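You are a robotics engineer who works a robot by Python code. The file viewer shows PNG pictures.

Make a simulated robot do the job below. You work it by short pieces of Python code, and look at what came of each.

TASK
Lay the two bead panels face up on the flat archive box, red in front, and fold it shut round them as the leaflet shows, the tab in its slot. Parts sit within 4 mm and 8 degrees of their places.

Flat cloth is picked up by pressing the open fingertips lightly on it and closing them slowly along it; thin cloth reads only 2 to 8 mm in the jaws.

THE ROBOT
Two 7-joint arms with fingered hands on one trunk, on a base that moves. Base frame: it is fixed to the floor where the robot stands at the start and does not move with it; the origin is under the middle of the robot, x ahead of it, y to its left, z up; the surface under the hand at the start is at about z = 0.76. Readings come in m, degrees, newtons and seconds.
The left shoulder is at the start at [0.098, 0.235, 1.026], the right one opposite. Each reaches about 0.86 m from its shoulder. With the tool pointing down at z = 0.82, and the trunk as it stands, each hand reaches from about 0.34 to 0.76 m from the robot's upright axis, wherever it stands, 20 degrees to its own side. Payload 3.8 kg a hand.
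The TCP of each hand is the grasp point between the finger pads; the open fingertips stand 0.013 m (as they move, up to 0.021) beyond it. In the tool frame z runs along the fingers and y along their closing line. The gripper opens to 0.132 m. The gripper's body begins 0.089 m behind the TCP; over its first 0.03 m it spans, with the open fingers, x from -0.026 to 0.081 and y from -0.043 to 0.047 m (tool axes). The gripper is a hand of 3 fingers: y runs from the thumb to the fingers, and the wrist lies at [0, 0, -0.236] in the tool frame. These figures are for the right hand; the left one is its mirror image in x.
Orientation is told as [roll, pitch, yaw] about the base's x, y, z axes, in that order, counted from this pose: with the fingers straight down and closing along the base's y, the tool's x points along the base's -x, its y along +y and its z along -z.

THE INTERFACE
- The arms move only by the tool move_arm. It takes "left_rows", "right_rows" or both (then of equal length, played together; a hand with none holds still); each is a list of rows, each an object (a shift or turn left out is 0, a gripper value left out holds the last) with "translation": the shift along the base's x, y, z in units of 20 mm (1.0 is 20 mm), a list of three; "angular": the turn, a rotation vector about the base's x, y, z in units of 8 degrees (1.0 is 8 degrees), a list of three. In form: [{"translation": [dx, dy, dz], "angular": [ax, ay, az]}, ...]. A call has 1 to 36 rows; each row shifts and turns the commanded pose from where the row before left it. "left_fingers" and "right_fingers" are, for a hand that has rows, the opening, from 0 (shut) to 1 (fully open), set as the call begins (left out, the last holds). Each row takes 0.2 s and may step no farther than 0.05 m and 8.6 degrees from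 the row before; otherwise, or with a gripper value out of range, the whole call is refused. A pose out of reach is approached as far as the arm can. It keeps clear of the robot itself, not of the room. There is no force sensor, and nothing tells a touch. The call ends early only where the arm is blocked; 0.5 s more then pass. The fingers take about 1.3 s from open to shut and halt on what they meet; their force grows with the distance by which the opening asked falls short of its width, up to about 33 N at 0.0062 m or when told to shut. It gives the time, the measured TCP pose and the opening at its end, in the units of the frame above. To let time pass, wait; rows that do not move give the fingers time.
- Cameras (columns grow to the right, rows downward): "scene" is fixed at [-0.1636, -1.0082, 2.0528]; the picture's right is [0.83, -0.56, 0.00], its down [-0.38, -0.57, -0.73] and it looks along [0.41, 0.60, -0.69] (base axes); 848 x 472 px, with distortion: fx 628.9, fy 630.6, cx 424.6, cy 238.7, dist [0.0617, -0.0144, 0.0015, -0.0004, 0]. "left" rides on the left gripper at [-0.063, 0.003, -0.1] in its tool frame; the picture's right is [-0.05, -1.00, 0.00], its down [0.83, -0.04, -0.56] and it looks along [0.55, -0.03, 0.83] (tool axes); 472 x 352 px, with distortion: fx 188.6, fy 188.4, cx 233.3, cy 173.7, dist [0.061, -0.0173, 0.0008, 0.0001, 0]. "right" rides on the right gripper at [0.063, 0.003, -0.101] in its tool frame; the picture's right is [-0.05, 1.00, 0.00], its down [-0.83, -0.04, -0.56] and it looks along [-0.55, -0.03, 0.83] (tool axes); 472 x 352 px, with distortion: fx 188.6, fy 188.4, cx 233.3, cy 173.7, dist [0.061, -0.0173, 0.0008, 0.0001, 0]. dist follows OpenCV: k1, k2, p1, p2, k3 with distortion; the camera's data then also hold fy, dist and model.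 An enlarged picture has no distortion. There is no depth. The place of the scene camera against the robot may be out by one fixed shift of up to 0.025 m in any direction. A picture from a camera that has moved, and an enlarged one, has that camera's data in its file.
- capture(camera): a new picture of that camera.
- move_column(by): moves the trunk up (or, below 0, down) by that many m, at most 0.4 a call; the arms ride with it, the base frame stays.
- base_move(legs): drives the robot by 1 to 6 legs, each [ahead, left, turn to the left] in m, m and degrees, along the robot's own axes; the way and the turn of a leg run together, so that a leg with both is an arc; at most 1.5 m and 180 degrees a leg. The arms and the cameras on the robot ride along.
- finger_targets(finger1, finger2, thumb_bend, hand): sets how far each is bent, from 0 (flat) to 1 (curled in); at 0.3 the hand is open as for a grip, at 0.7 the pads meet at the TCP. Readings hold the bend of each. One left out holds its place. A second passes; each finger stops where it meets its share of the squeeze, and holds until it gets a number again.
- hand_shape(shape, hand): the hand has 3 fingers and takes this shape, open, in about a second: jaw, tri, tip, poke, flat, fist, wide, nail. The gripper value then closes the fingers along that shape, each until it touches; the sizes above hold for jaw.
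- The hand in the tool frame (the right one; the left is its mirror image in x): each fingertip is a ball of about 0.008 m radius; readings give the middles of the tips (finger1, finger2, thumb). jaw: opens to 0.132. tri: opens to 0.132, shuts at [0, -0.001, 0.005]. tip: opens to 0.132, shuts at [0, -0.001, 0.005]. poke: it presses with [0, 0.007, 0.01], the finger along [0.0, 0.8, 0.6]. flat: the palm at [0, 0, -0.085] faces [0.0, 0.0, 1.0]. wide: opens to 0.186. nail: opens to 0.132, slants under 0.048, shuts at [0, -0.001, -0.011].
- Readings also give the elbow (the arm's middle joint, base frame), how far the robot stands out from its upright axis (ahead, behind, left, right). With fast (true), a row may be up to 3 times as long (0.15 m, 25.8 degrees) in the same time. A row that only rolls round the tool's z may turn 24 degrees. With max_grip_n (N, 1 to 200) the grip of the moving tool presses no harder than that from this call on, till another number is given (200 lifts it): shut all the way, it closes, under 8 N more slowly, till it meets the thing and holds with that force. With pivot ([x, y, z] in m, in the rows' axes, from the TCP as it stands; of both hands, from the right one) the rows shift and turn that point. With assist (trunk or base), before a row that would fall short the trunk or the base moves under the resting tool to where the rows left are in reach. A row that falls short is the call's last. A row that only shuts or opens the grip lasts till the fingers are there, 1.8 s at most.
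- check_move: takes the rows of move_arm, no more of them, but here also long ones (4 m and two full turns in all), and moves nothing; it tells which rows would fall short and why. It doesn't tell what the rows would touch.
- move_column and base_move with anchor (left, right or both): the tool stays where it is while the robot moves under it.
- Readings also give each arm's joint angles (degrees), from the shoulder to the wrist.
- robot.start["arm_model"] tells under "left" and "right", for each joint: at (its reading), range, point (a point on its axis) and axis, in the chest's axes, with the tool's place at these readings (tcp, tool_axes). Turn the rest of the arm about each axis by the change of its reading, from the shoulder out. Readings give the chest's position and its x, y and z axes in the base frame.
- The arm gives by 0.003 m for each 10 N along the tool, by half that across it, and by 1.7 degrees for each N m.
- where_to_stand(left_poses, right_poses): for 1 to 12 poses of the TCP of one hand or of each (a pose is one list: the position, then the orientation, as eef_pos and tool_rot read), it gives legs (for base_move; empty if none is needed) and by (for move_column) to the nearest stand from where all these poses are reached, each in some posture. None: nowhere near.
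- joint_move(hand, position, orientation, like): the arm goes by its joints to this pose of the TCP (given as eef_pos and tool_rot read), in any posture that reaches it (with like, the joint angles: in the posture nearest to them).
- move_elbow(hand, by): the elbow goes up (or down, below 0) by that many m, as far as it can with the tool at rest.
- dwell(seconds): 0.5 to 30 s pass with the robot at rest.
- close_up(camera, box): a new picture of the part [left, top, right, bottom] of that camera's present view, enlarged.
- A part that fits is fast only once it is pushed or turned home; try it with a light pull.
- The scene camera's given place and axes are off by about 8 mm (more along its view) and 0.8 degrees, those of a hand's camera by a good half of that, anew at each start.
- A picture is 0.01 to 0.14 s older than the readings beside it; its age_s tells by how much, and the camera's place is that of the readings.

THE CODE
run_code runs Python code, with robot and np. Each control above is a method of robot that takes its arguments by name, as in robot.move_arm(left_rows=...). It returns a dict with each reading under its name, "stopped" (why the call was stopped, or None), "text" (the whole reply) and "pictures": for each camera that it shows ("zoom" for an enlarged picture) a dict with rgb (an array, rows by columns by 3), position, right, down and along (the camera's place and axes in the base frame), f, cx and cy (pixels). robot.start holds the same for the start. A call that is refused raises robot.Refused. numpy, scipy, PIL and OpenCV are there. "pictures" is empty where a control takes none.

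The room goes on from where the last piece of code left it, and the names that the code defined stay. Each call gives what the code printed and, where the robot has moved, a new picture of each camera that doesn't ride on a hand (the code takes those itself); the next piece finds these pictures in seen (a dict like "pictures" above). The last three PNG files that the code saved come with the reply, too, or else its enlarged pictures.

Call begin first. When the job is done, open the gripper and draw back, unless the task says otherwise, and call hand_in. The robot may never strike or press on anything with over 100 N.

Request:
begin()

```text
The code runs in /workdir/runs/start0.
t: 0.0
left_eef_pos: [0.3957, 0.1904, 0.9573]
left_tool_rot: [0.0, 0.0, 0.0]
left_finger_gap: 0.1319
left_shape: jaw
left_bend: [0.3, 0.3, 0.3]
left_fingertips: [[-0.0122, 0.0743, 0.005], [0.0125, 0.0748, 0.0048], [-0.0005, -0.0757, 0.0038]]
left_joint angles: [106.2, 71.0, -35.7, 123.8, -67.7, 115.2, -6.7]
left_elbow: [0.3382, 0.4516, 1.0586]
right_eef_pos: [0.3627, -0.0815, 0.9584]
right_tool_rot: [0.0, 0.0, 0.0]
right_finger_gap: 0.1321
right_shape: jaw
right_bend: [0.3, 0.3, 0.3]
right_fingertips: [[0.0117, 0.0744, 0.0049], [-0.0127, 0.0741, 0.0055], [0.0004, -0.0752, 0.0044]]
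right_joint angles: [116.0, 51.0, -42.6, 123.4, 111.5, -114.2, 13.9]
right_elbow: [0.3997, -0.3481, 1.062]
trunk travel left (down, up): [-0.325, 0.157]
robot x, y, heading: [0.0004, 0.0043, 0.3]
stands out: [0.483, 0.283, 0.525, 0.419]
chest position: [0.051, 0.0007, 1.0253]
chest axes: [[0.8578, 0.0, -0.514], [0.0, 1.0, 0.0], [0.514, 0.0, 0.8578]]
at 0 s; pictures: scene
```

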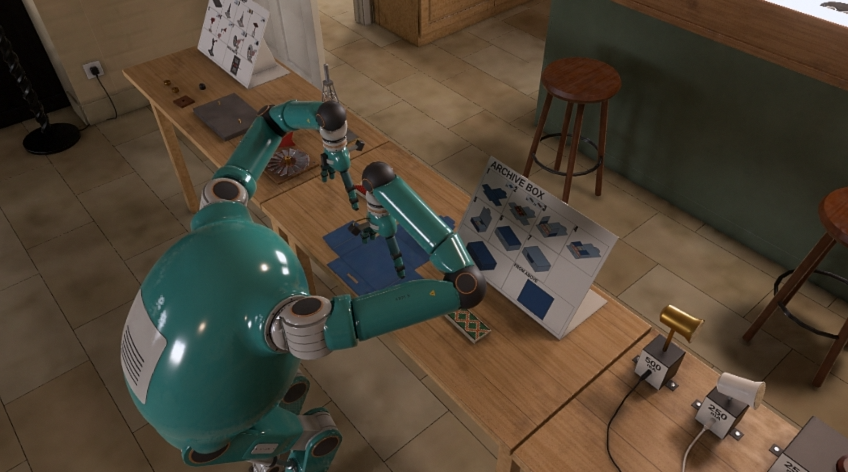

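```python
from PIL import Image
import cv2, json
print(robot.start.keys())
print(robot.start['arm_model'])
def save(p,name,scale=1):
    im=Image.fromarray(p['rgb'])
    if scale!=1: im=im.resize((int(im.width*scale),int(im.height*scale)),Image.LANCZOS)
    im.save(name)
r=robot.close_up(camera='scene',box=[440,145,630,345]); 
print({k:v for k,v in r['pictures']['zoom'].items() if k!='rgb'}, r['pictures']['zoom']['rgb'].shape)
save(r['pictures']['zoom'],'a.png')
for c in ['left','right']:
    r=robot.capture(camera=c); save(r['pictures'][c],c+'.png',2)
    print({k:v for k,v in r['pictures'][c].items() if k!='rgb'})
```

```text
dict_keys(['stopped', 'text', 't', 'left_eef_pos', 'left_tool_rot', 'left_finger_gap', 'left_shape', 'left_bend', 'left_fingertips', 'left_joint angles', 'left_elbow', 'right_eef_pos', 'right_tool_rot', 'right_finger_gap', 'right_shape', 'right_bend', 'right_fingertips', 'right_joint angles', 'right_elbow', 'trunk travel left (down, up)', 'robot x, y, heading', 'stands out', 'chest position', 'chest axes', 'pictures', 'arm_model'])
{'left': {'at': [106.24, 71.05, -35.68, 123.76, -67.73, 115.16, -6.73], 'range': [[-66.0, 170.0], [-23.0, 147.0], [-147.0, 147.0], [2.0, 144.0], [-164.0, 164.0], [-115.0, 115.0], [-172.0, 172.0]], 'point': [[0.02, 0.1739, 0.0], [0.0396, 0.2352, 0.0249], [0.0944, 0.3051, 0.0633], [0.2288, 0.4505, 0.1754], [0.2343, 0.3729, 0.2377], [0.2085, 0.191, 0.3226], [0.2367, 0.191, 0.2754]], 'axis': [[0.0, -0.9553, -0.2955], [-0.2796, -0.2837, 0.9172], [-0.5662, -0.7228, -0.3962], [0.7929, -0.3464, -0.5013], [0.1276, 0.8988, -0.4193], [0.8519, 0.1172, 0.5105], [-0.514, 0.0001, 0.8578]], 'slides': [False, False, False, False, False, False, False], 'tcp': [0.33, 0.191, 0.1199], 'tool_axes': [[-0.8578, -0.0001, -0.514], [-0.0001, 1.0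, -0.0001], [0.514, -0.0001, -0.8578]]}, 'right': {'at': [116.02, 50.96, -42.61, 123.43, 111.51, -114.17, 13.87], 'range': [[-66.0, 170.0], [-23.0, 147.0], [-147.0, 147.0], [2.0, 144.0], [-164.0, 164.0], [-115.0, 115.0], [-172.0, 172.0]], 'point': [[0.02, -0.1739, 0.0], [0.0383, -0.2342, 0.028], [0.1106, -0.2752, 0.0776], [0.2796, -0.3476, 0.2118], [0.2603, -0.261, 0.2572], [0.1796, -0.0817, 0.3053], [0.208, -0.0817, 0.2582]], 'axis': [[0.0, -0.9553, 0.2955], [0.4387, -0.2656, -0.8585], [0.747, -0.4233, 0.5127], [-0.6647, -0.4577, 0.5906], [-0.3987, 0.8858, 0.2377], [0.8316, 0.2399, 0.5009], [0.516, -0.0002, -0.8566]], 'slides': [False, False, False, False, False, False, False], 'tcp': [0.3016, -0.0818, 0.1028], 'tool_axes': [[-0.8566, -0.0002, -0.516], [0.0, 1.0, -0.0003], [0.516, -0.0002, -0.8566]]}}
{'position': array([-0.1636, -1.0082,  2.0528]), 'right': array([ 0.8291, -0.5591,  0.    ]), 'down': array([-0.3843, -0.5698, -0.7264]), 'along': array([ 0.4061,  0.6022, -0.6873]), 'f': 1501.4, 'cx': 161.8, 'cy': 222.8, 'age_s': 0.086} (475, 848, 3)
{'position': array([0.4584, 0.1925, 1.0572]), 'right': array([ 5.220e-02, -9.986e-01, -3.000e-04]), 'down': array([-0.831 , -0.0436,  0.5546]), 'along': array([-0.5538, -0.0287, -0.8321]), 'f': 188.6, 'cx': 233.3, 'cy': 173.7, 'fy': 188.4, 'dist': array([ 0.061 , -0.0173,  0.0008,  0.0001,  0.    ]), 'model': 'radial', 'age_s': 0.032}
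{'position': array([ 0.3007, -0.0788,  1.0578]), 'right': array([5.190e-02, 9.987e-01, 7.000e-04]), 'down': array([ 0.8287, -0.0434,  0.558 ]), 'along': array([ 0.5572, -0.0283, -0.8299]), 'f': 188.6, 'cx': 233.3, 'cy': 173.7, 'fy': 188.4, 'dist': array([ 0.061 , -0.0173,  0.0008,  0.0001,  0.    ]), 'model': 'radial', 'age_s': 0.037}
at 0 s; pictures: a.png, left.png, right.png
```

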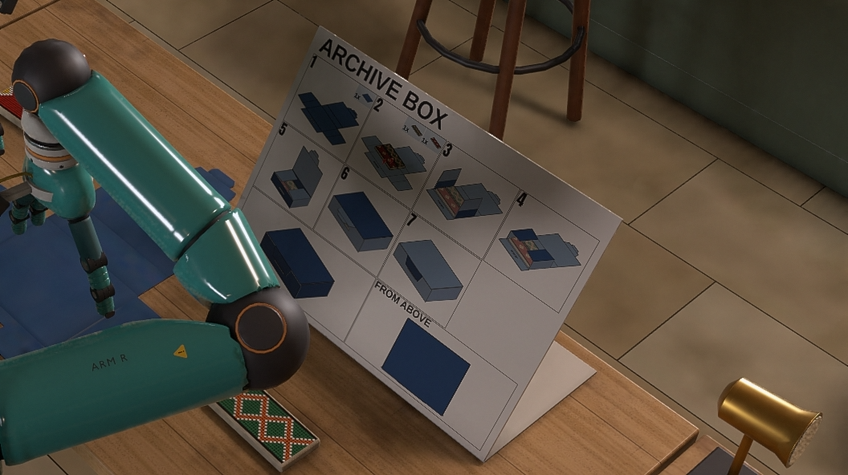

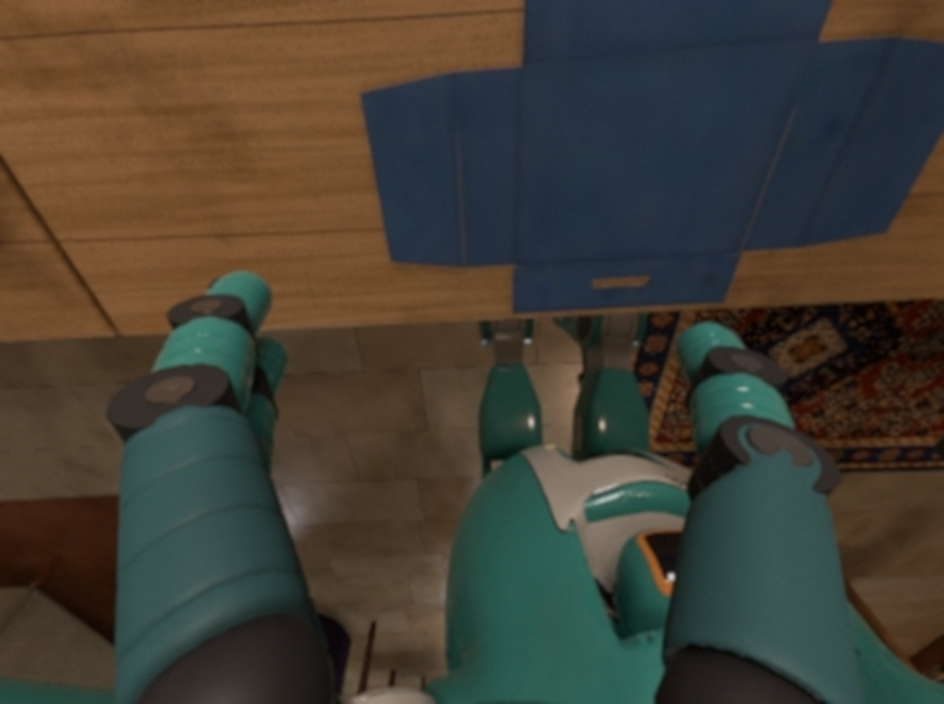

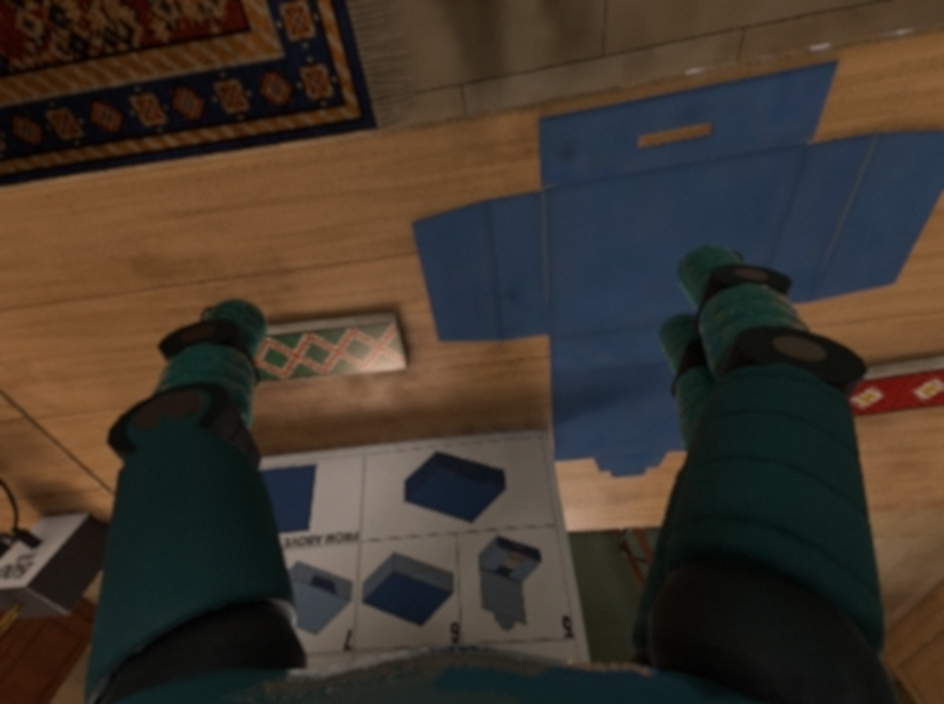

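```python
def zoom(cam,box,name):
    r=robot.close_up(camera=cam,box=box); p=r['pictures']['zoom']; save(p,name); return p
p=zoom('scene',[465,170,565,226],'a.png')
p=zoom('scene',[515,205,615,261],'b.png')
p=zoom('scene',[460,200,570,280],'c.png')
```

```text
at 0 s; pictures: a.png, b.png, c.png
```

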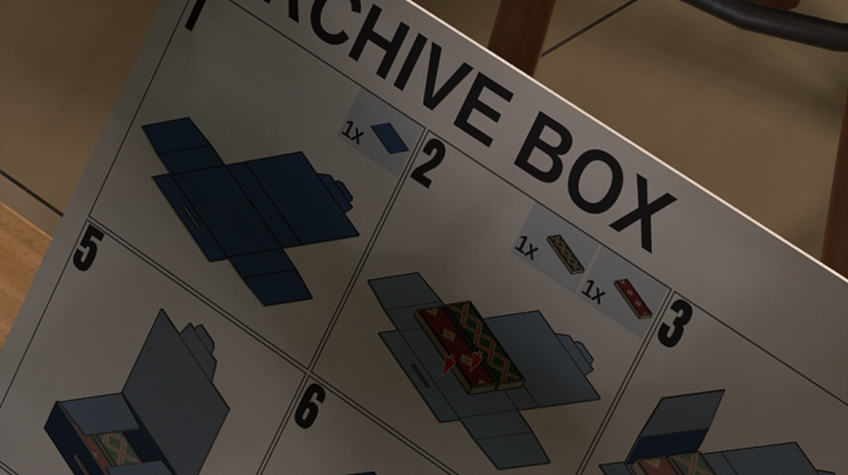

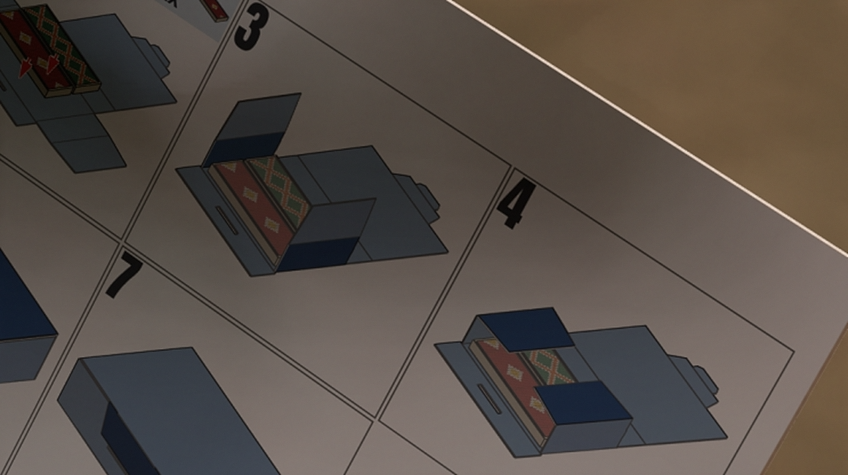

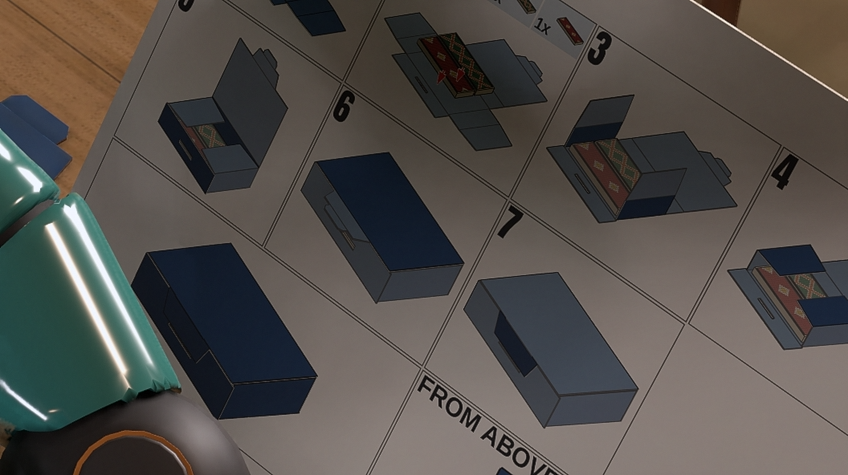

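```python
from scipy.spatial.transform import Rotation as Rot
R0=np.diag([-1.,1,-1])
def rpy2R(rpy): return Rot.from_euler('xyz',rpy,degrees=True).as_matrix()@R0
def R2rpy(R): return Rot.from_matrix(R@R0.T).as_euler('xyz',degrees=True)
def ray(p,u,v):
    f=p['f']; fy=p.get('fy',f)
    if 'dist' in p and p['dist'] is not None:
        K=np.array([[f,0,p['cx']],[0,fy,p['cy']],[0,0,1]])
        x,y=cv2.undistortPoints(np.array([[[u,v]]],float),K,np.array(p['dist'],float))[0,0]
    else: x,y=(u-p['cx'])/f,(v-p['cy'])/fy
    d=np.array(p['along'])+x*np.array(p['right'])+y*np.array(p['down'])
    return np.array(p['position']),d/np.linalg.norm(d)
def onz(p,u,v,z=0.76):
    o,d=ray(p,u,v); return o+d*(z-o[2])/d[2]
def proj(p,X):
    X=np.atleast_2d(X)-np.array(p['position'])
    c=np.stack([X@p['right'],X@p['down'],X@p['along']],1)
    f=p['f']; fy=p.get('fy',f)
    K=np.array([[f,0,p['cx']],[0,fy,p['cy']],[0,0,1]])
    return cv2.projectPoints(c.astype(float),np.zeros(3),np.zeros(3),K,np.array(p.get('dist',np.zeros(5)),float))[0][:,0]
def tri(obs):
    A=np.zeros((3,3));b=np.zeros(3)
    for p,u,v in obs:
        o,d=ray(p,u,v); M=np.eye(3)-np.outer(d,d); A+=M;b+=M@o
    X=np.linalg.solve(A,b)
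    return X,[np.round(proj(p,X)[0]-[u,v],1) for p,u,v in obs]
np.set_printoptions(precision=4,suppress=True)
pl=robot.capture(camera='left')['pictures']['left']; pr=robot.capture(camera='right')['pictures']['right']
for n,(u,v) in dict(FL=(514,312),FR=(724,301),baseFL=(515,265),baseFR=(741,251),baseBL=(523,66),baseBR=(818,42),LflapF=(392,261),LflapB=(362,94)).items(): print(n,onz(pl,u/2,v/2))
for n,(u,v) in dict(FL=(836,62),FR=(540,118),baseFL=(810,143),baseFR=(543,190),baseBR=(549,335),RflapF=(413,224),RflapB=(439,340),lidR=(555,460),tab=(628,475),g1=(398,315),g2=(407,368)).items(): print(n,onz(pr,u/2,v/2))
print(tri([(pl,514/2,312/2),(pr,836/2,62/2)]),tri([(pl,724/2,301/2),(pr,540/2,118/2)]),tri([(pl,818/2,42/2),(pr,549/2,335/2)]))
p=zoom('scene',[250,150,500,350],'a.png')
p=zoom('right',[120,200,310,345],'b.png')
```

```text
FL [0.3007 0.1421 0.76  ]
FR [ 0.32   -0.0351  0.76  ]
baseFL [0.3443 0.1467 0.76  ]
baseFR [ 0.3635 -0.0292  0.76  ]
baseBL [0.4724 0.1583 0.76  ]
baseBR [ 0.4901 -0.0151  0.76  ]
LflapF [0.3423 0.2476 0.76  ]
LflapB [0.4528 0.2596 0.76  ]
FL [0.3024 0.1469 0.76  ]
FR [ 0.3192 -0.0306  0.76  ]
baseFL [0.3462 0.1513 0.76  ]
baseFR [ 0.364  -0.0255  0.76  ]
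baseBR [ 0.4908 -0.0119  0.76  ]
RflapF [ 0.3832 -0.1245  0.76  ]
RflapB [ 0.4909 -0.1144  0.76  ]
lidR [0.6658 0.0067 0.76  ]
tab [0.6961 0.0958 0.76  ]
g1 [ 0.4624 -0.1486  0.76  ]
g2 [ 0.522  -0.1489  0.76  ]
(array([0.3027, 0.1431, 0.7647]), [array([-0.1,  0.2]), array([-0.4,  0.4])]) (array([ 0.3203, -0.0319,  0.7633]), [array([-0.7,  0.6]), array([-0.6,  1.2])]) (array([ 0.4894, -0.0127,  0.7629]), [array([-0.5,  0.4]), array([-0.1,  0.2])])
at 0 s; pictures: a.png, b.png
```

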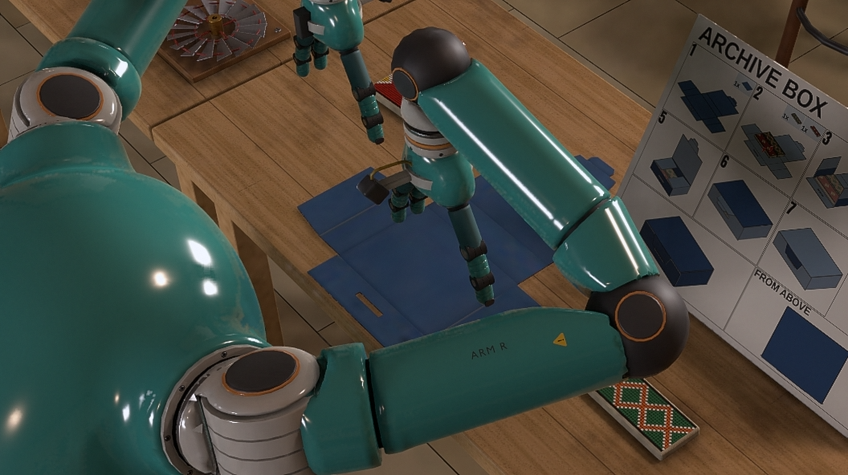

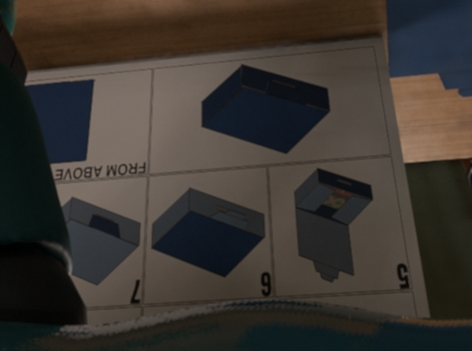

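```python
S=dict(robot.start)
def upd(r):
    global S
    for k,v in r.items():
        if k not in('pictures',): S[k]=v
    return r
def pose(h): return np.array(S[h+'_eef_pos'],float), rpy2R(S[h+'_tool_rot'])
CMD={h:pose(h) for h in('left','right')}
def sync(h=None):
    for k in ([h] if h else ['left','right']): CMD[k]=pose(k)
def mkrows(p0,R0_,wps):
    rows=[]
    for p,R in wps:
        rows.append(dict(translation=((p-p0)/0.02).tolist(),angular=(np.degrees(Rot.from_matrix(R@R0_.T).as_rotvec())/8).tolist()))
        p0,R0_=p,R
    return rows
def interp(a,b,n):
    rv=Rot.from_matrix(b[1]@a[1].T).as_rotvec()
    return [(a[0]+(b[0]-a[0])*k/n, Rot.from_rotvec(rv*k/n).as_matrix()@a[1]) for k in range(1,n+1)]
def nsteps(a,b,step,ang):
    return max(1,int(np.ceil(max(np.linalg.norm(b[0]-a[0])/step,np.degrees(Rot.from_matrix(b[1]@a[1].T).magnitude())/ang))))
def tgt(h,t):
    p,R=t if isinstance(t,tuple) else (t,None)
    p=CMD[h][0] if p is None else np.array(p,float)
    R=CMD[h][1] if R is None else np.array(R,float)
    if R.shape==(3,): R=rpy2R(R)
    return p,R
def status(hs=('left','right')):
    for h in hs:
        p,R=pose(h)
        print(h,p,np.round(S[h+'_tool_rot'],1),'err mm',np.round((p-CMD[h][0])*1000,1),'deg',np.round(np.degrees(Rot.from_matrix(R@CMD[h][1].T).as_rotvec()),1),'gap',S[h+'_finger_gap'],'q',np.round(S[h+'_joint angles']).astype(int))
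def play(W,quiet=False,**kw):
    n=len(next(iter(W.values())))
    for i in range(0,n,36):
        a={h+'_rows':mkrows(*CMD[h],w[i:i+36]) for h,w in W.items()}
        r=upd(robot.move_arm(**a,**kw))
        for h,w in W.items(): CMD[h]=w[i:i+36][-1]
        if r['stopped']:
            print('STOPPED',r['stopped']); print(r['text'][:400]); status(W.keys()); 
            for h in W: sync(h)
            return r
    if not quiet: status(W.keys())
    return r
def move(left=None,right=None,step=0.03,ang=7,quiet=False,**kw):
    T={h:tgt(h,t) for h,t in(('left',left),('right',right)) if t is not None}
    n=max(nsteps(CMD[h],t,step,ang) for h,t in T.items())
    return play({h:interp(CMD[h],t,n) for h,t in T.items()},quiet=quiet,**kw)
def check(h,*ts):
    w=[];a=CMD[h]
    for t in ts:
        b=tgt(h,t); w+=interp(a,b,max(1,nsteps(a,b,0.1,25))); a=b
    r=robot.check_move(**{h+'_rows':mkrows(*CMD[h],w)}); print(r['text']); return r
def cap(c,name=None,scale=2):
    p=robot.capture(camera=c)['pictures'][c]
    if name: save(p,name,scale)
    return p
ps=cap('scene')
print('leaflet',onz(ps,560,338),onz(ps,605,301),onz(pr,553/2,432/2))
print('table',onz(ps,513,450),onz(ps,651,327),onz(ps,262,203),onz(ps,388,139))
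check('right',([0.40,-0.17,1.08],[0,-15,0]))
check('left',([0.50,0.25,1.08],[0,0,0]))
```

```text
leaflet [ 0.6814 -0.3738  0.76  ] [ 0.8674 -0.349   0.76  ] [0.619  0.0011 0.76  ]
table [ 0.3851 -0.5416  0.76  ] [ 0.9008 -0.4771  0.76  ] [0.2652 0.5487 0.76  ] [0.7816 0.628  0.76  ]
every row is in reach
right fingertips at the last pose, as now bent (base frame): [[0.39, -0.096, 1.072], [0.413, -0.096, 1.078], [0.401, -0.245, 1.076]]
every row is in reach
left fingertips at the last pose, as now bent (base frame): [[0.512, 0.325, 1.076], [0.488, 0.325, 1.076], [0.5, 0.176, 1.077]]
at 0 s; pictures: scene
```

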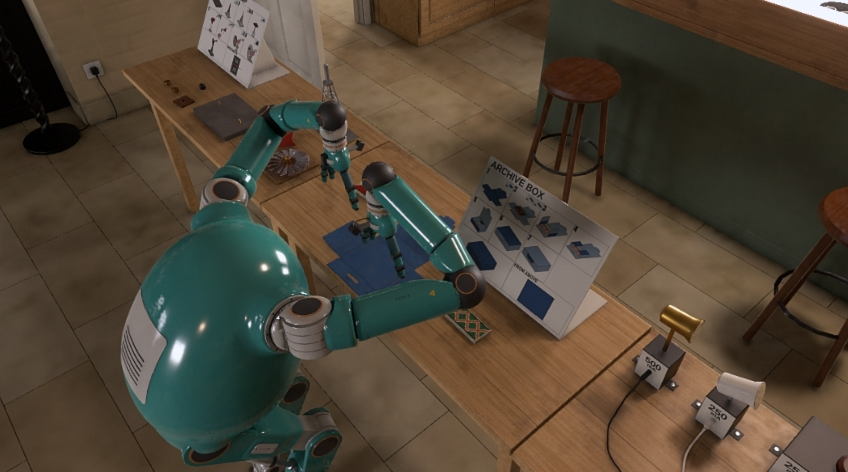

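```python
move(right=([0.47,-0.19,0.97],[0,-25,0]),left=([0.53,0.25,1.02],[0,-20,0]))
pr=cap('right','a.png'); pl=cap('left','b.png')
```

```text
left [0.5306 0.2501 1.0195] [ -0.2 -19.8  -0.2] err mm [ 0.6  0.1 -0.5] deg [-0.2  0.2 -0.3] gap 0.1319 q [122  82 -54 108 -84 102 -34]
right [ 0.4725 -0.1909  0.9698] [ -0.1 -25.1   0.1] err mm [ 2.5 -0.9 -0.2] deg [-0.1 -0.1  0.1] gap 0.1321 q [120  81 -55 130  92 -97 -13]
at 2 s; pictures: scene, a.png, b.png
```

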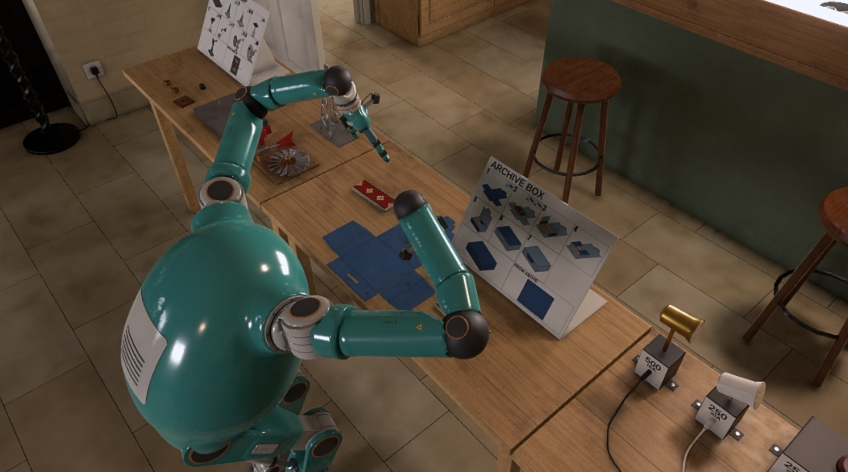

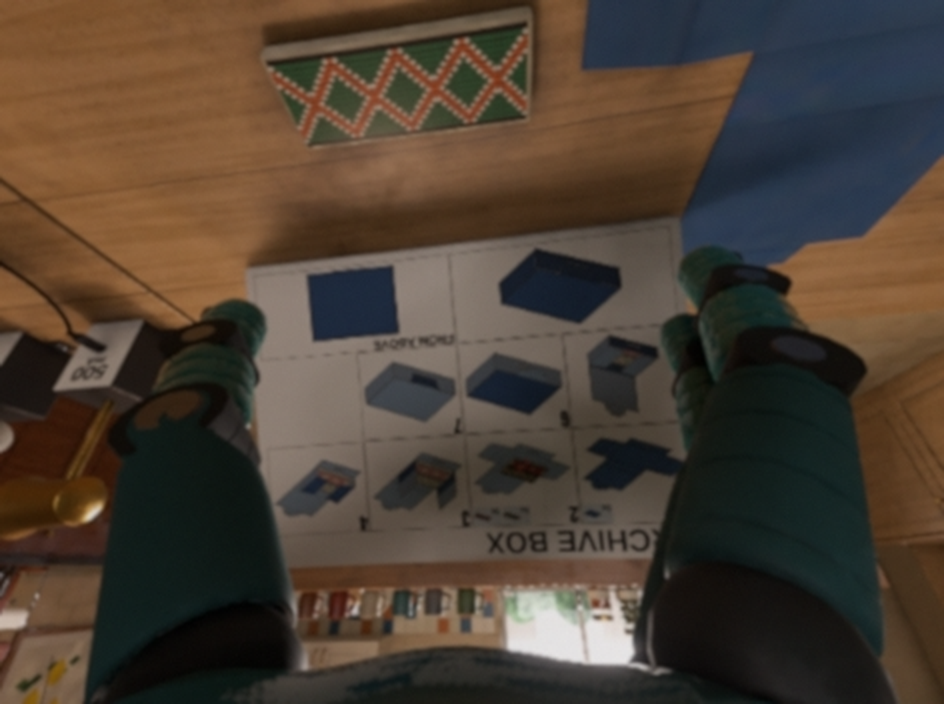

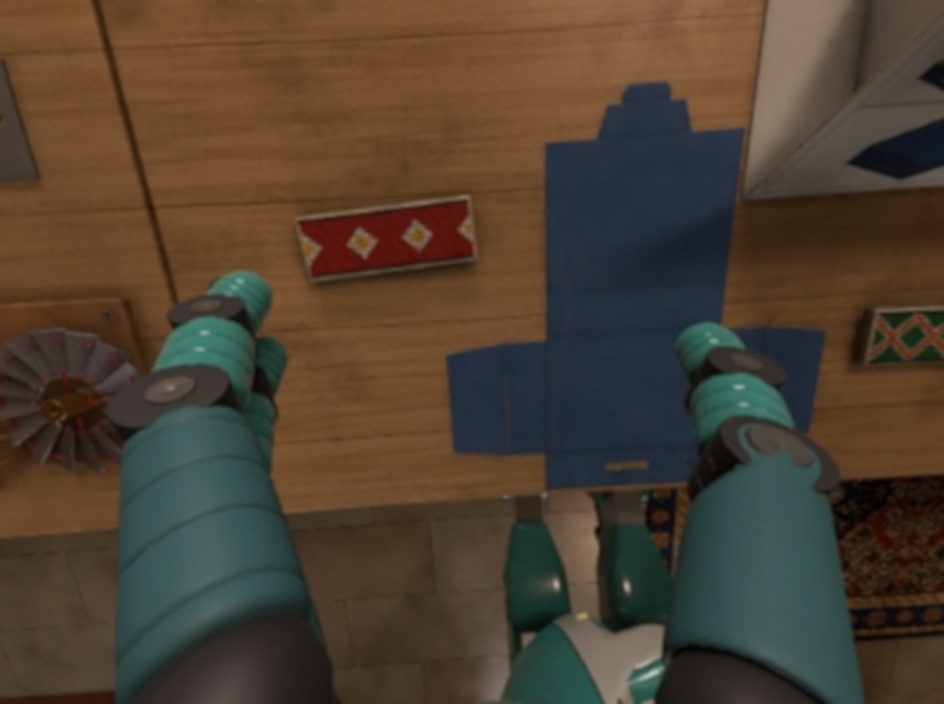

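```python
def zoomr(cam,box,name,rot=True,gain=1.6,scale=2):
    r=robot.close_up(camera=cam,box=box); p=r['pictures']['zoom']
    im=np.clip(p['rgb'].astype(float)*gain,0,255).astype(np.uint8)
    if rot: im=im[::-1,::-1]
    save({'rgb':im},name,scale); return p
zoomr('right',[242,115,320,173],'a.png',gain=2)
zoomr('right',[178,160,285,225],'b.png',gain=2)
zoomr('right',[232,207,310,265],'c.png',gain=2);
```

```text
at 2 s; pictures: a.png, b.png, c.png
```

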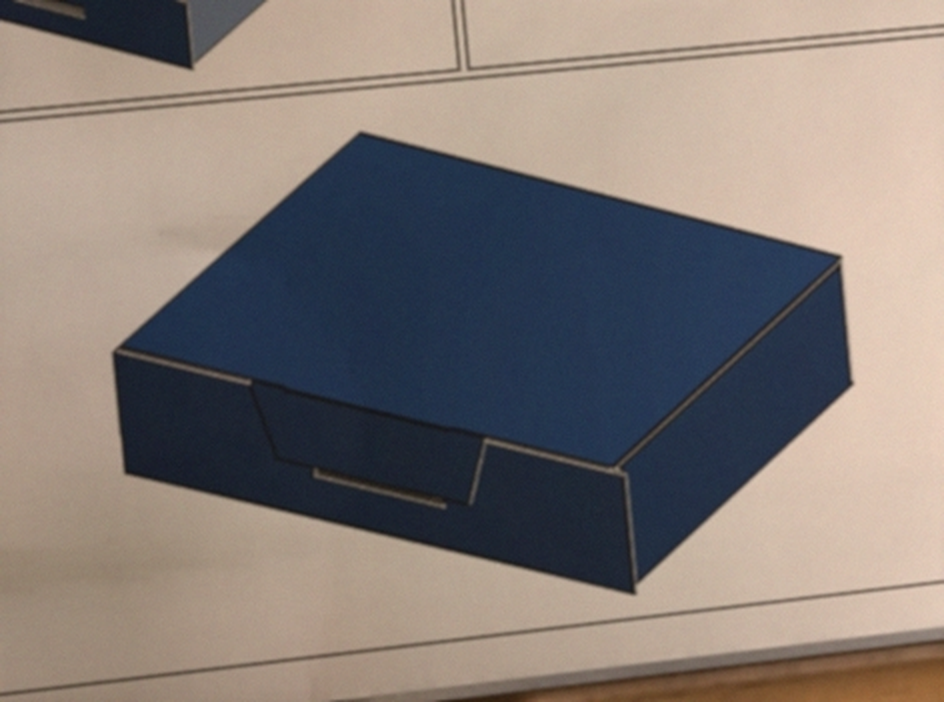

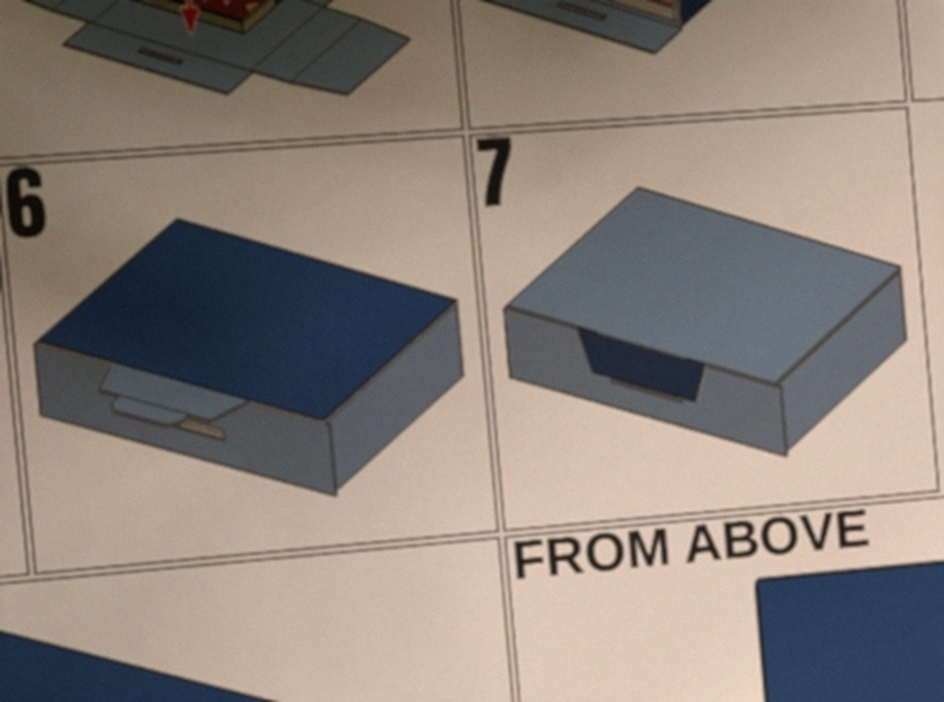

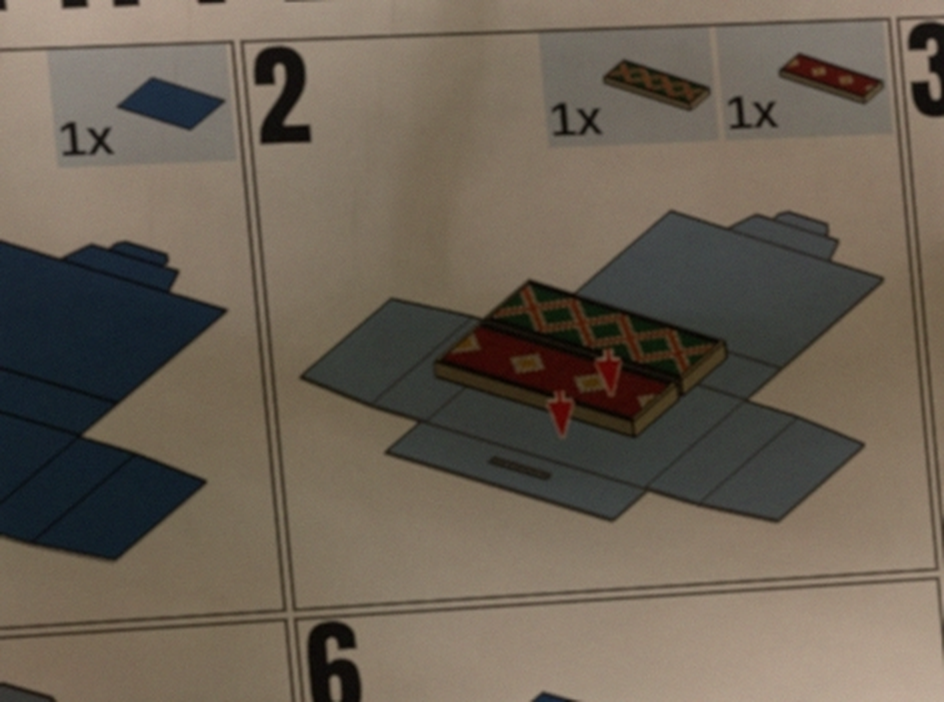

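```python
zoomr('right',[178,212,246,263],'a.png',gain=2.2)
zoomr('right',[128,215,196,266],'b.png',gain=2.2)
zoomr('right',[275,160,343,211],'c.png',gain=2.2);
```

```text
at 2 s; pictures: a.png, b.png, c.png
```

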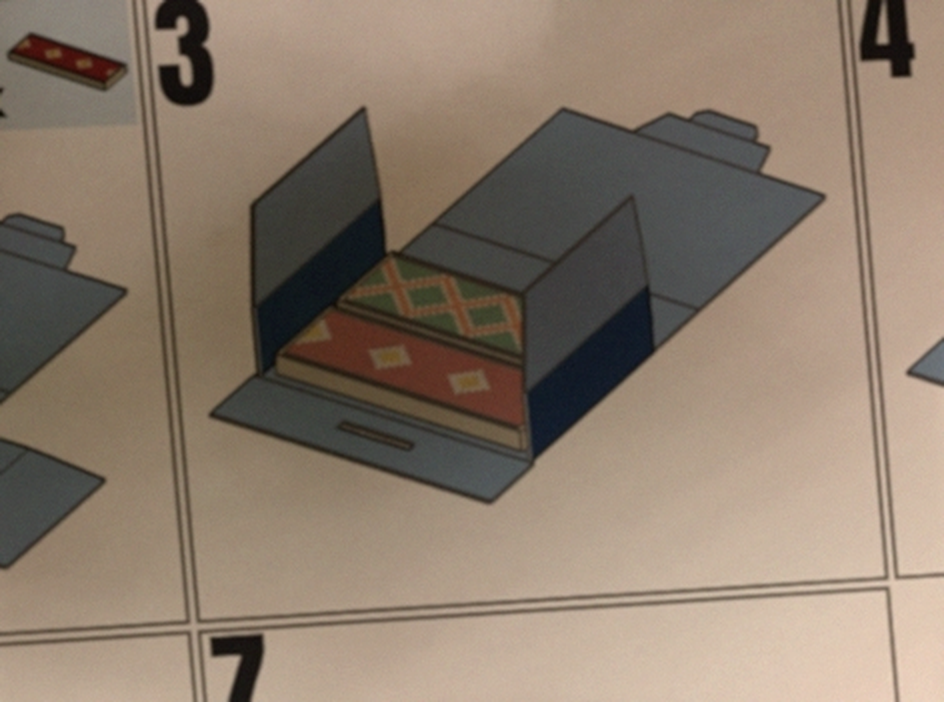

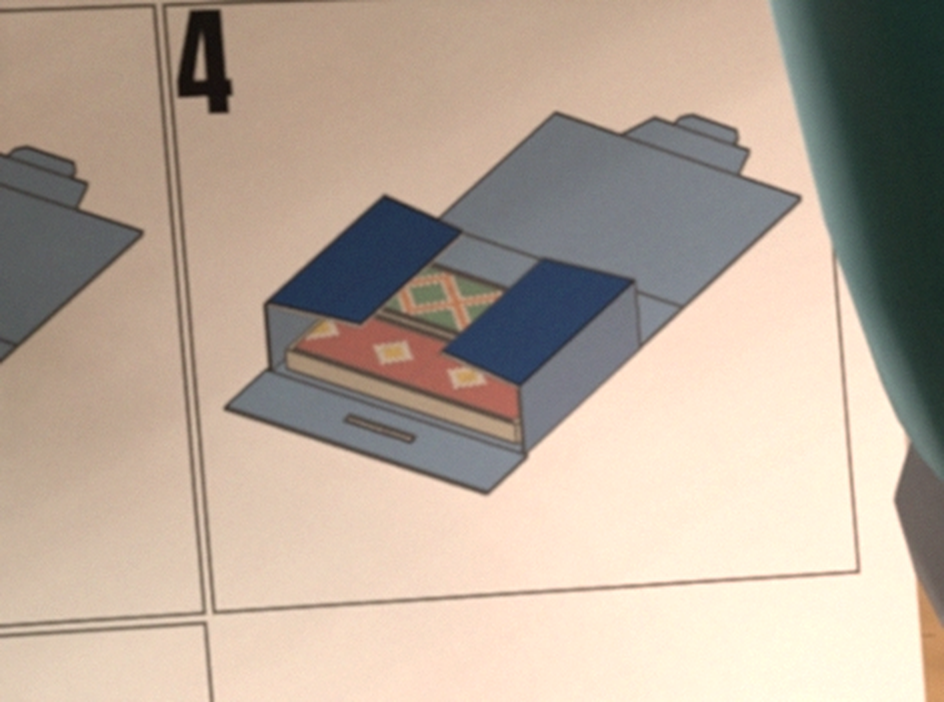

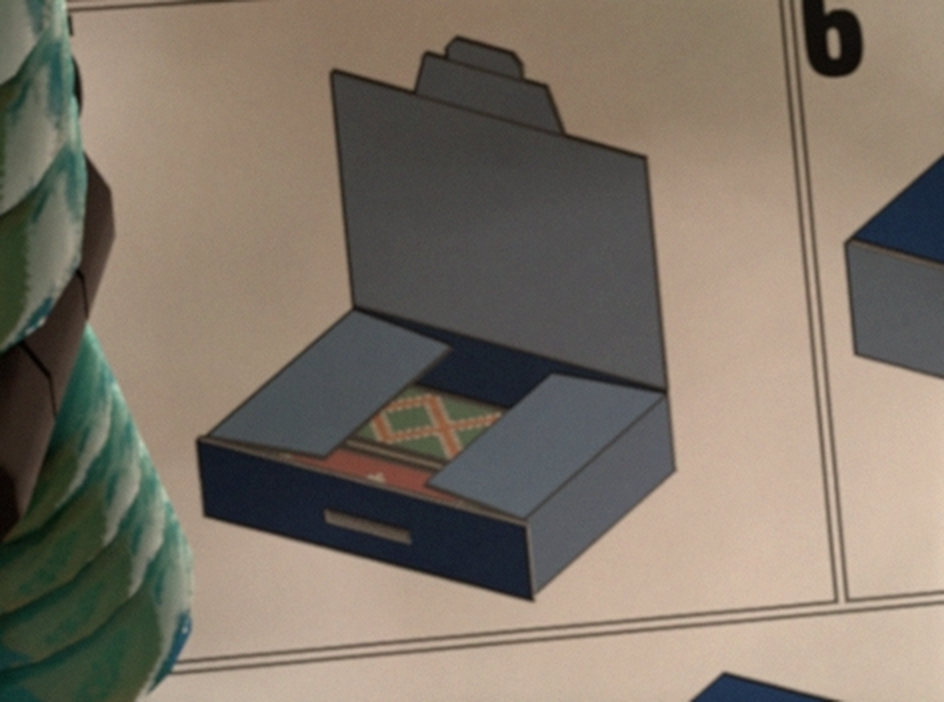

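```python
import time
def hi(cam,box=(0,0,472,352),k=3):
    # hi-res undistorted mosaic
    base=cap(cam)
    W,H=(472,352) if cam!='scene' else (848,472)
    tw,th=W/k,H/k
    nx=max(1,int(np.ceil((box[2]-box[0])/(tw*0.9)))); ny=max(1,int(np.ceil((box[3]-box[1])/(th*0.9))))
    xs=np.linspace(box[0],box[2]-tw,nx) if nx>1 else [np.clip((box[0]+box[2]-tw)/2,0,W-tw)]
    ys=np.linspace(box[1],box[3]-th,ny) if ny>1 else [np.clip((box[1]+box[3]-th)/2,0,H-th)]
    tiles=[robot.close_up(camera=cam,box=[int(x),int(y),int(x+tw),int(y+th)])['pictures']['zoom'] for x in xs for y in ys]
    f=base['f']*k
    ext=np.array([[(-t['cx'])/t['f']*f,(-t['cy'])/t['f']*f,(t['rgb'].shape[1]-1-t['cx'])/t['f']*f,(t['rgb'].shape[0]-1-t['cy'])/t['f']*f] for t in tiles])
    x0,y0=np.ceil(ext[:,:2].min(0)); x1,y1=np.floor(ext[:,2:].max(0))
    w,h=int(x1-x0),int(y1-y0)
    acc=np.zeros((h,w,3));wt=np.zeros((h,w))
    for t in tiles:
        s=f/t['f']; M=np.array([[s,0,-t['cx']*s-x0],[0,s,-t['cy']*s-y0]])
        hh,ww=t['rgb'].shape[:2]
        m=np.minimum.outer(np.minimum(np.arange(hh),np.arange(hh)[::-1]),np.minimum(np.arange(ww),np.arange(ww)[::-1])).astype(np.float32)
        m=cv2.warpAffine(m,M,(w,h)); acc+=cv2.warpAffine(t['rgb'].astype(np.float32),M,(w,h),flags=cv2.INTER_CUBIC)*m[...,None]; wt+=m
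    out=np.clip(acc/np.maximum(wt,1e-6)[...,None],0,255).astype(np.uint8)
    q={kk:np.array(tiles[0][kk]) for kk in('position','right','down','along')}
    q.update(rgb=out,f=f,cx=-x0,cy=-y0,cam=cam)
    if cam!='scene': q['tool']=pose(cam)
    return q
def ortho(p,xr,yr,z,res=0.0005,name=None,grid=0.02,gain=1.5,T=None):
    xs=np.arange(xr[1],xr[0],-res); ys=np.arange(yr[1],yr[0],-res)
    X,Y=np.meshgrid(xs,ys,indexing='ij')
    P=np.stack([X.ravel(),Y.ravel(),np.full(X.size,z)],1)
    if T is not None: P=T(P)
    C=P-p['position']; a=C@p['along']; x=C@p['right']/a; y=C@p['down']/a
    if 'dist' in p:
        k1,k2,p1,p2,_=p['dist']; r2=x*x+y*y; s=1+k1*r2+k2*r2*r2
        x,y=x*s+2*p1*x*y+p2*(r2+2*x*x),y*s+p1*(r2+2*y*y)+2*p2*x*y
    u=(x*p['f']+p['cx']).reshape(X.shape); v=(y*p.get('fy',p['f'])+p['cy']).reshape(X.shape)
    im=cv2.remap(p['rgb'],u.astype(np.float32),v.astype(np.float32),cv2.INTER_CUBIC)
    im=np.clip(im.astype(float)*gain,0,255).astype(np.uint8)
    if name:
        o=im.copy()
        if grid:
            for x in np.arange(np.ceil(xr[0]/grid)*grid,xr[1],grid):
                r_=int(round((xr[1]-x)/res)); cv2.putText(o,'%d'%round(x*1000),(2,r_+4),0,0.4,(255,255,0),1)
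                for y in np.arange(np.ceil(yr[0]/grid)*grid,yr[1],grid):
                    c=int(round((yr[1]-y)/res)); cv2.drawMarker(o,(c,r_),(255,255,255),cv2.MARKER_CROSS,5,1)
            for y in np.arange(np.ceil(yr[0]/grid)*grid,yr[1],grid):
                c=int(round((yr[1]-y)/res)); cv2.putText(o,'%d'%round(y*1000),(c-12,12),0,0.4,(255,255,0),1)
        Image.fromarray(o).save(name)
    return im
move(right=([0.40,-0.27,1.0],[0,0,0]),left=([0.46,0.075,0.96],[0,-28,0]))
t0=time.time(); L1=hi('left'); print(time.time()-t0,L1['rgb'].shape)
save(L1,'a.png')
ortho(L1,(0.27,0.75),(-0.2,0.45),0.762,name='b.png');
```

```text
left [0.4604 0.077  0.9604] [  0.3 -28.    0.2] err mm [0.4 2.  0.4] deg [0.3 0.  0.3] gap 0.1319 q [130  60 -64 128 -94 100   6]
right [ 0.398  -0.2695  1.0015] [ 0.1 -0.4  0.1] err mm [-2.   0.5  1.5] deg [ 0.1 -0.4  0.1] gap 0.1321 q [ 122   92  -54  119  119 -109  -27]
16.103476524353027 (1022, 1366, 3)
at 4 s; pictures: scene, a.png, b.png
```

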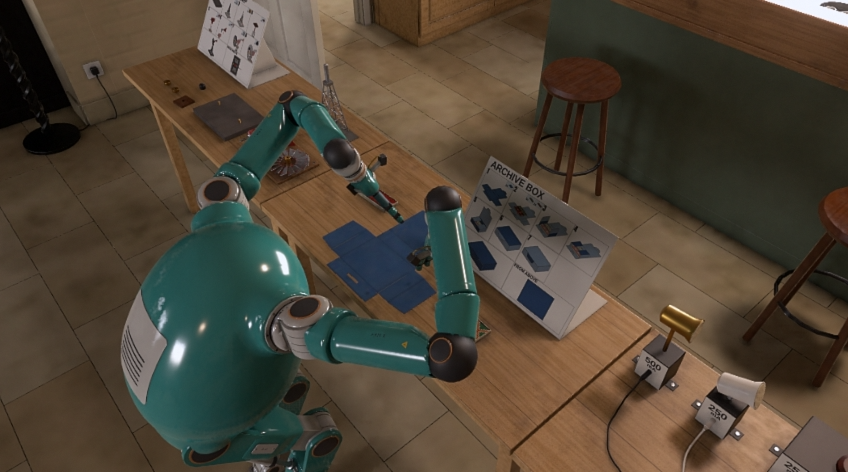

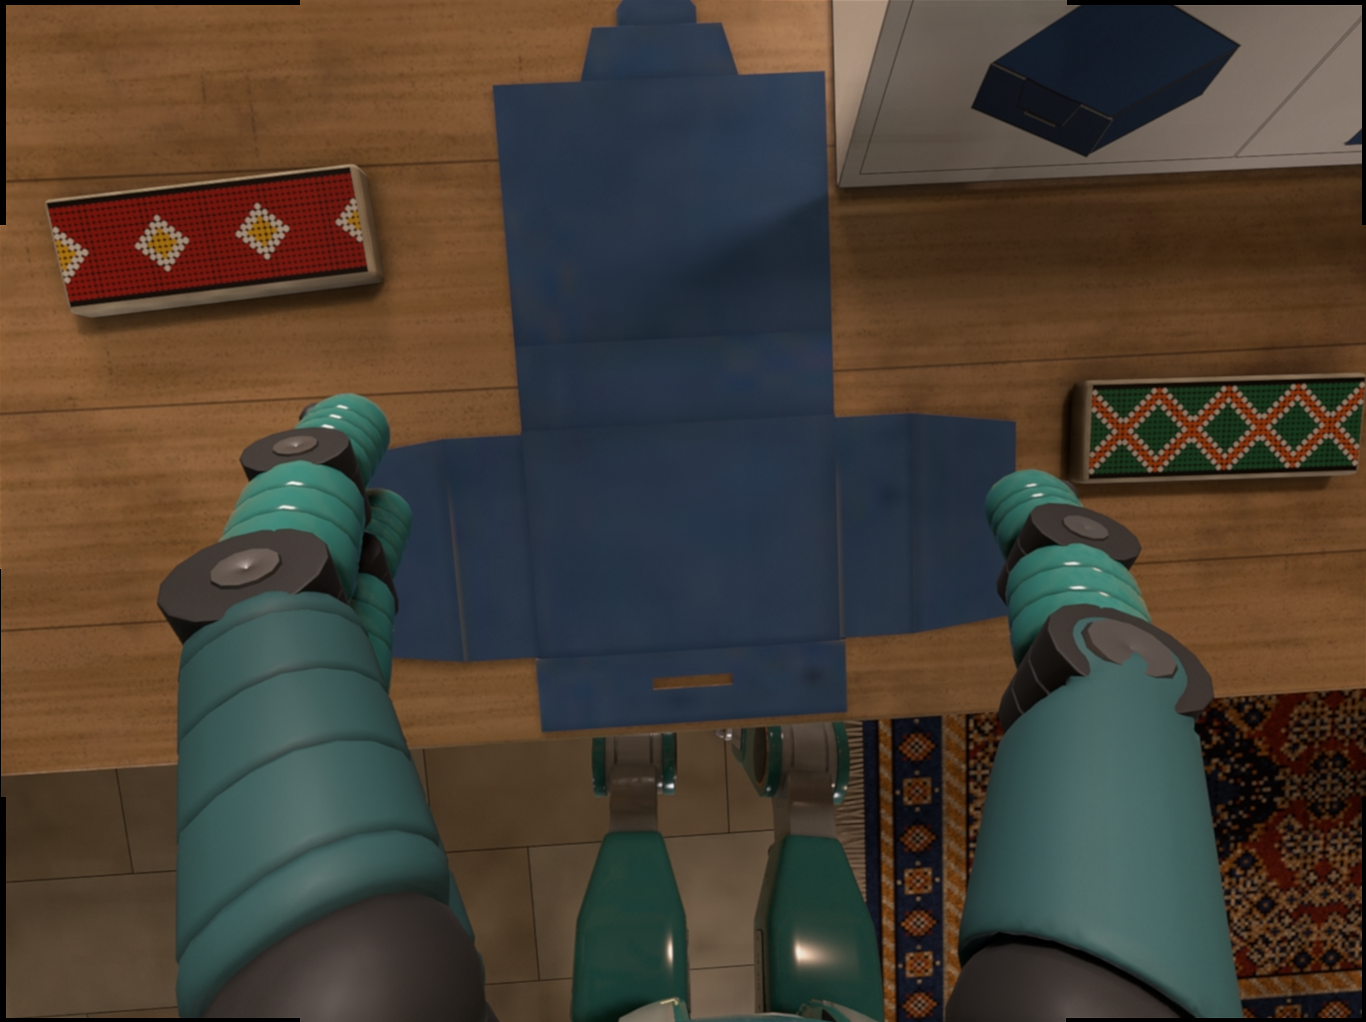

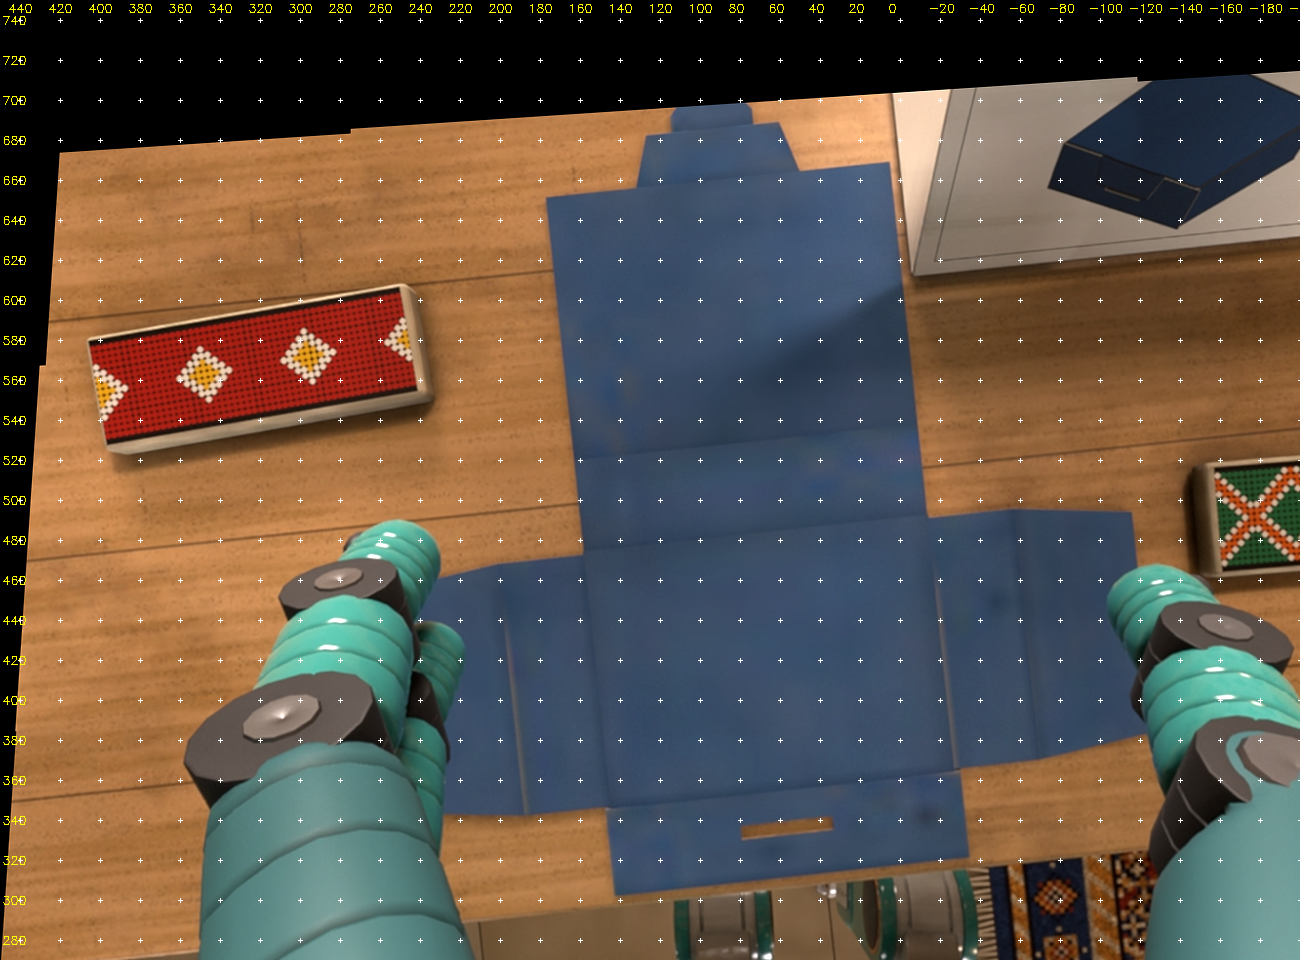

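```python
VL=[L1]
for t in [([0.50,0.20,0.90],[0,0,0]),([0.48,0.20,0.90],[0,0,80]),([0.46,0.16,0.85],[0,0,40]),([0.48,0.2,0.90],[0,0,-80]),([0.45,0.18,0.92],[0,0,-140])]:
    r=move(left=t)
    if r['stopped']: break
    robot.dwell(seconds=0.5); upd(robot.dwell(seconds=0.5))
    VL.append(hi('left',k=2.7))
save(VL[2],'a.png');save(VL[3],'b.png');save(VL[-1],'c.png')
```

```text
left [0.4991 0.2032 0.9014] [-0.2  0.   0.1] err mm [-0.9  3.2  1.4] deg [-0.2 -0.   0.1] gap 0.1319 q [116  74 -64 107 -78  99 -28]
left [0.4792 0.2009 0.9007] [ 0.  -0.1 80.2] err mm [-0.8  0.9  0.7] deg [ 0.1 -0.   0.2] gap 0.1319 q [120  76 -69 112 -75  96  55]
left [0.4602 0.1599 0.8509] [ 0.1 -0.1 39.9] err mm [ 0.2 -0.1  0.9] deg [ 0.1 -0.  -0.1] gap 0.1319 q [114  70 -68 117 -81  93  23]
left [0.479  0.2009 0.9016] [ -0.1  -0.2 -79.9] err mm [-1.   0.9  1.6] deg [-0.2  0.1  0.1] gap 0.1319 q [ 111   74  -58  112  -78  101 -104]
left [0.4489 0.1784 0.9204] [   0.1   -0.1 -140. ] err mm [-1.1 -1.6  0.4] deg [-0.1  0.   0. ] gap 0.1319 q [ 109   71  -52  116  -76  105 -157]
at 20 s; pictures: scene, a.png, b.png, c.png
```

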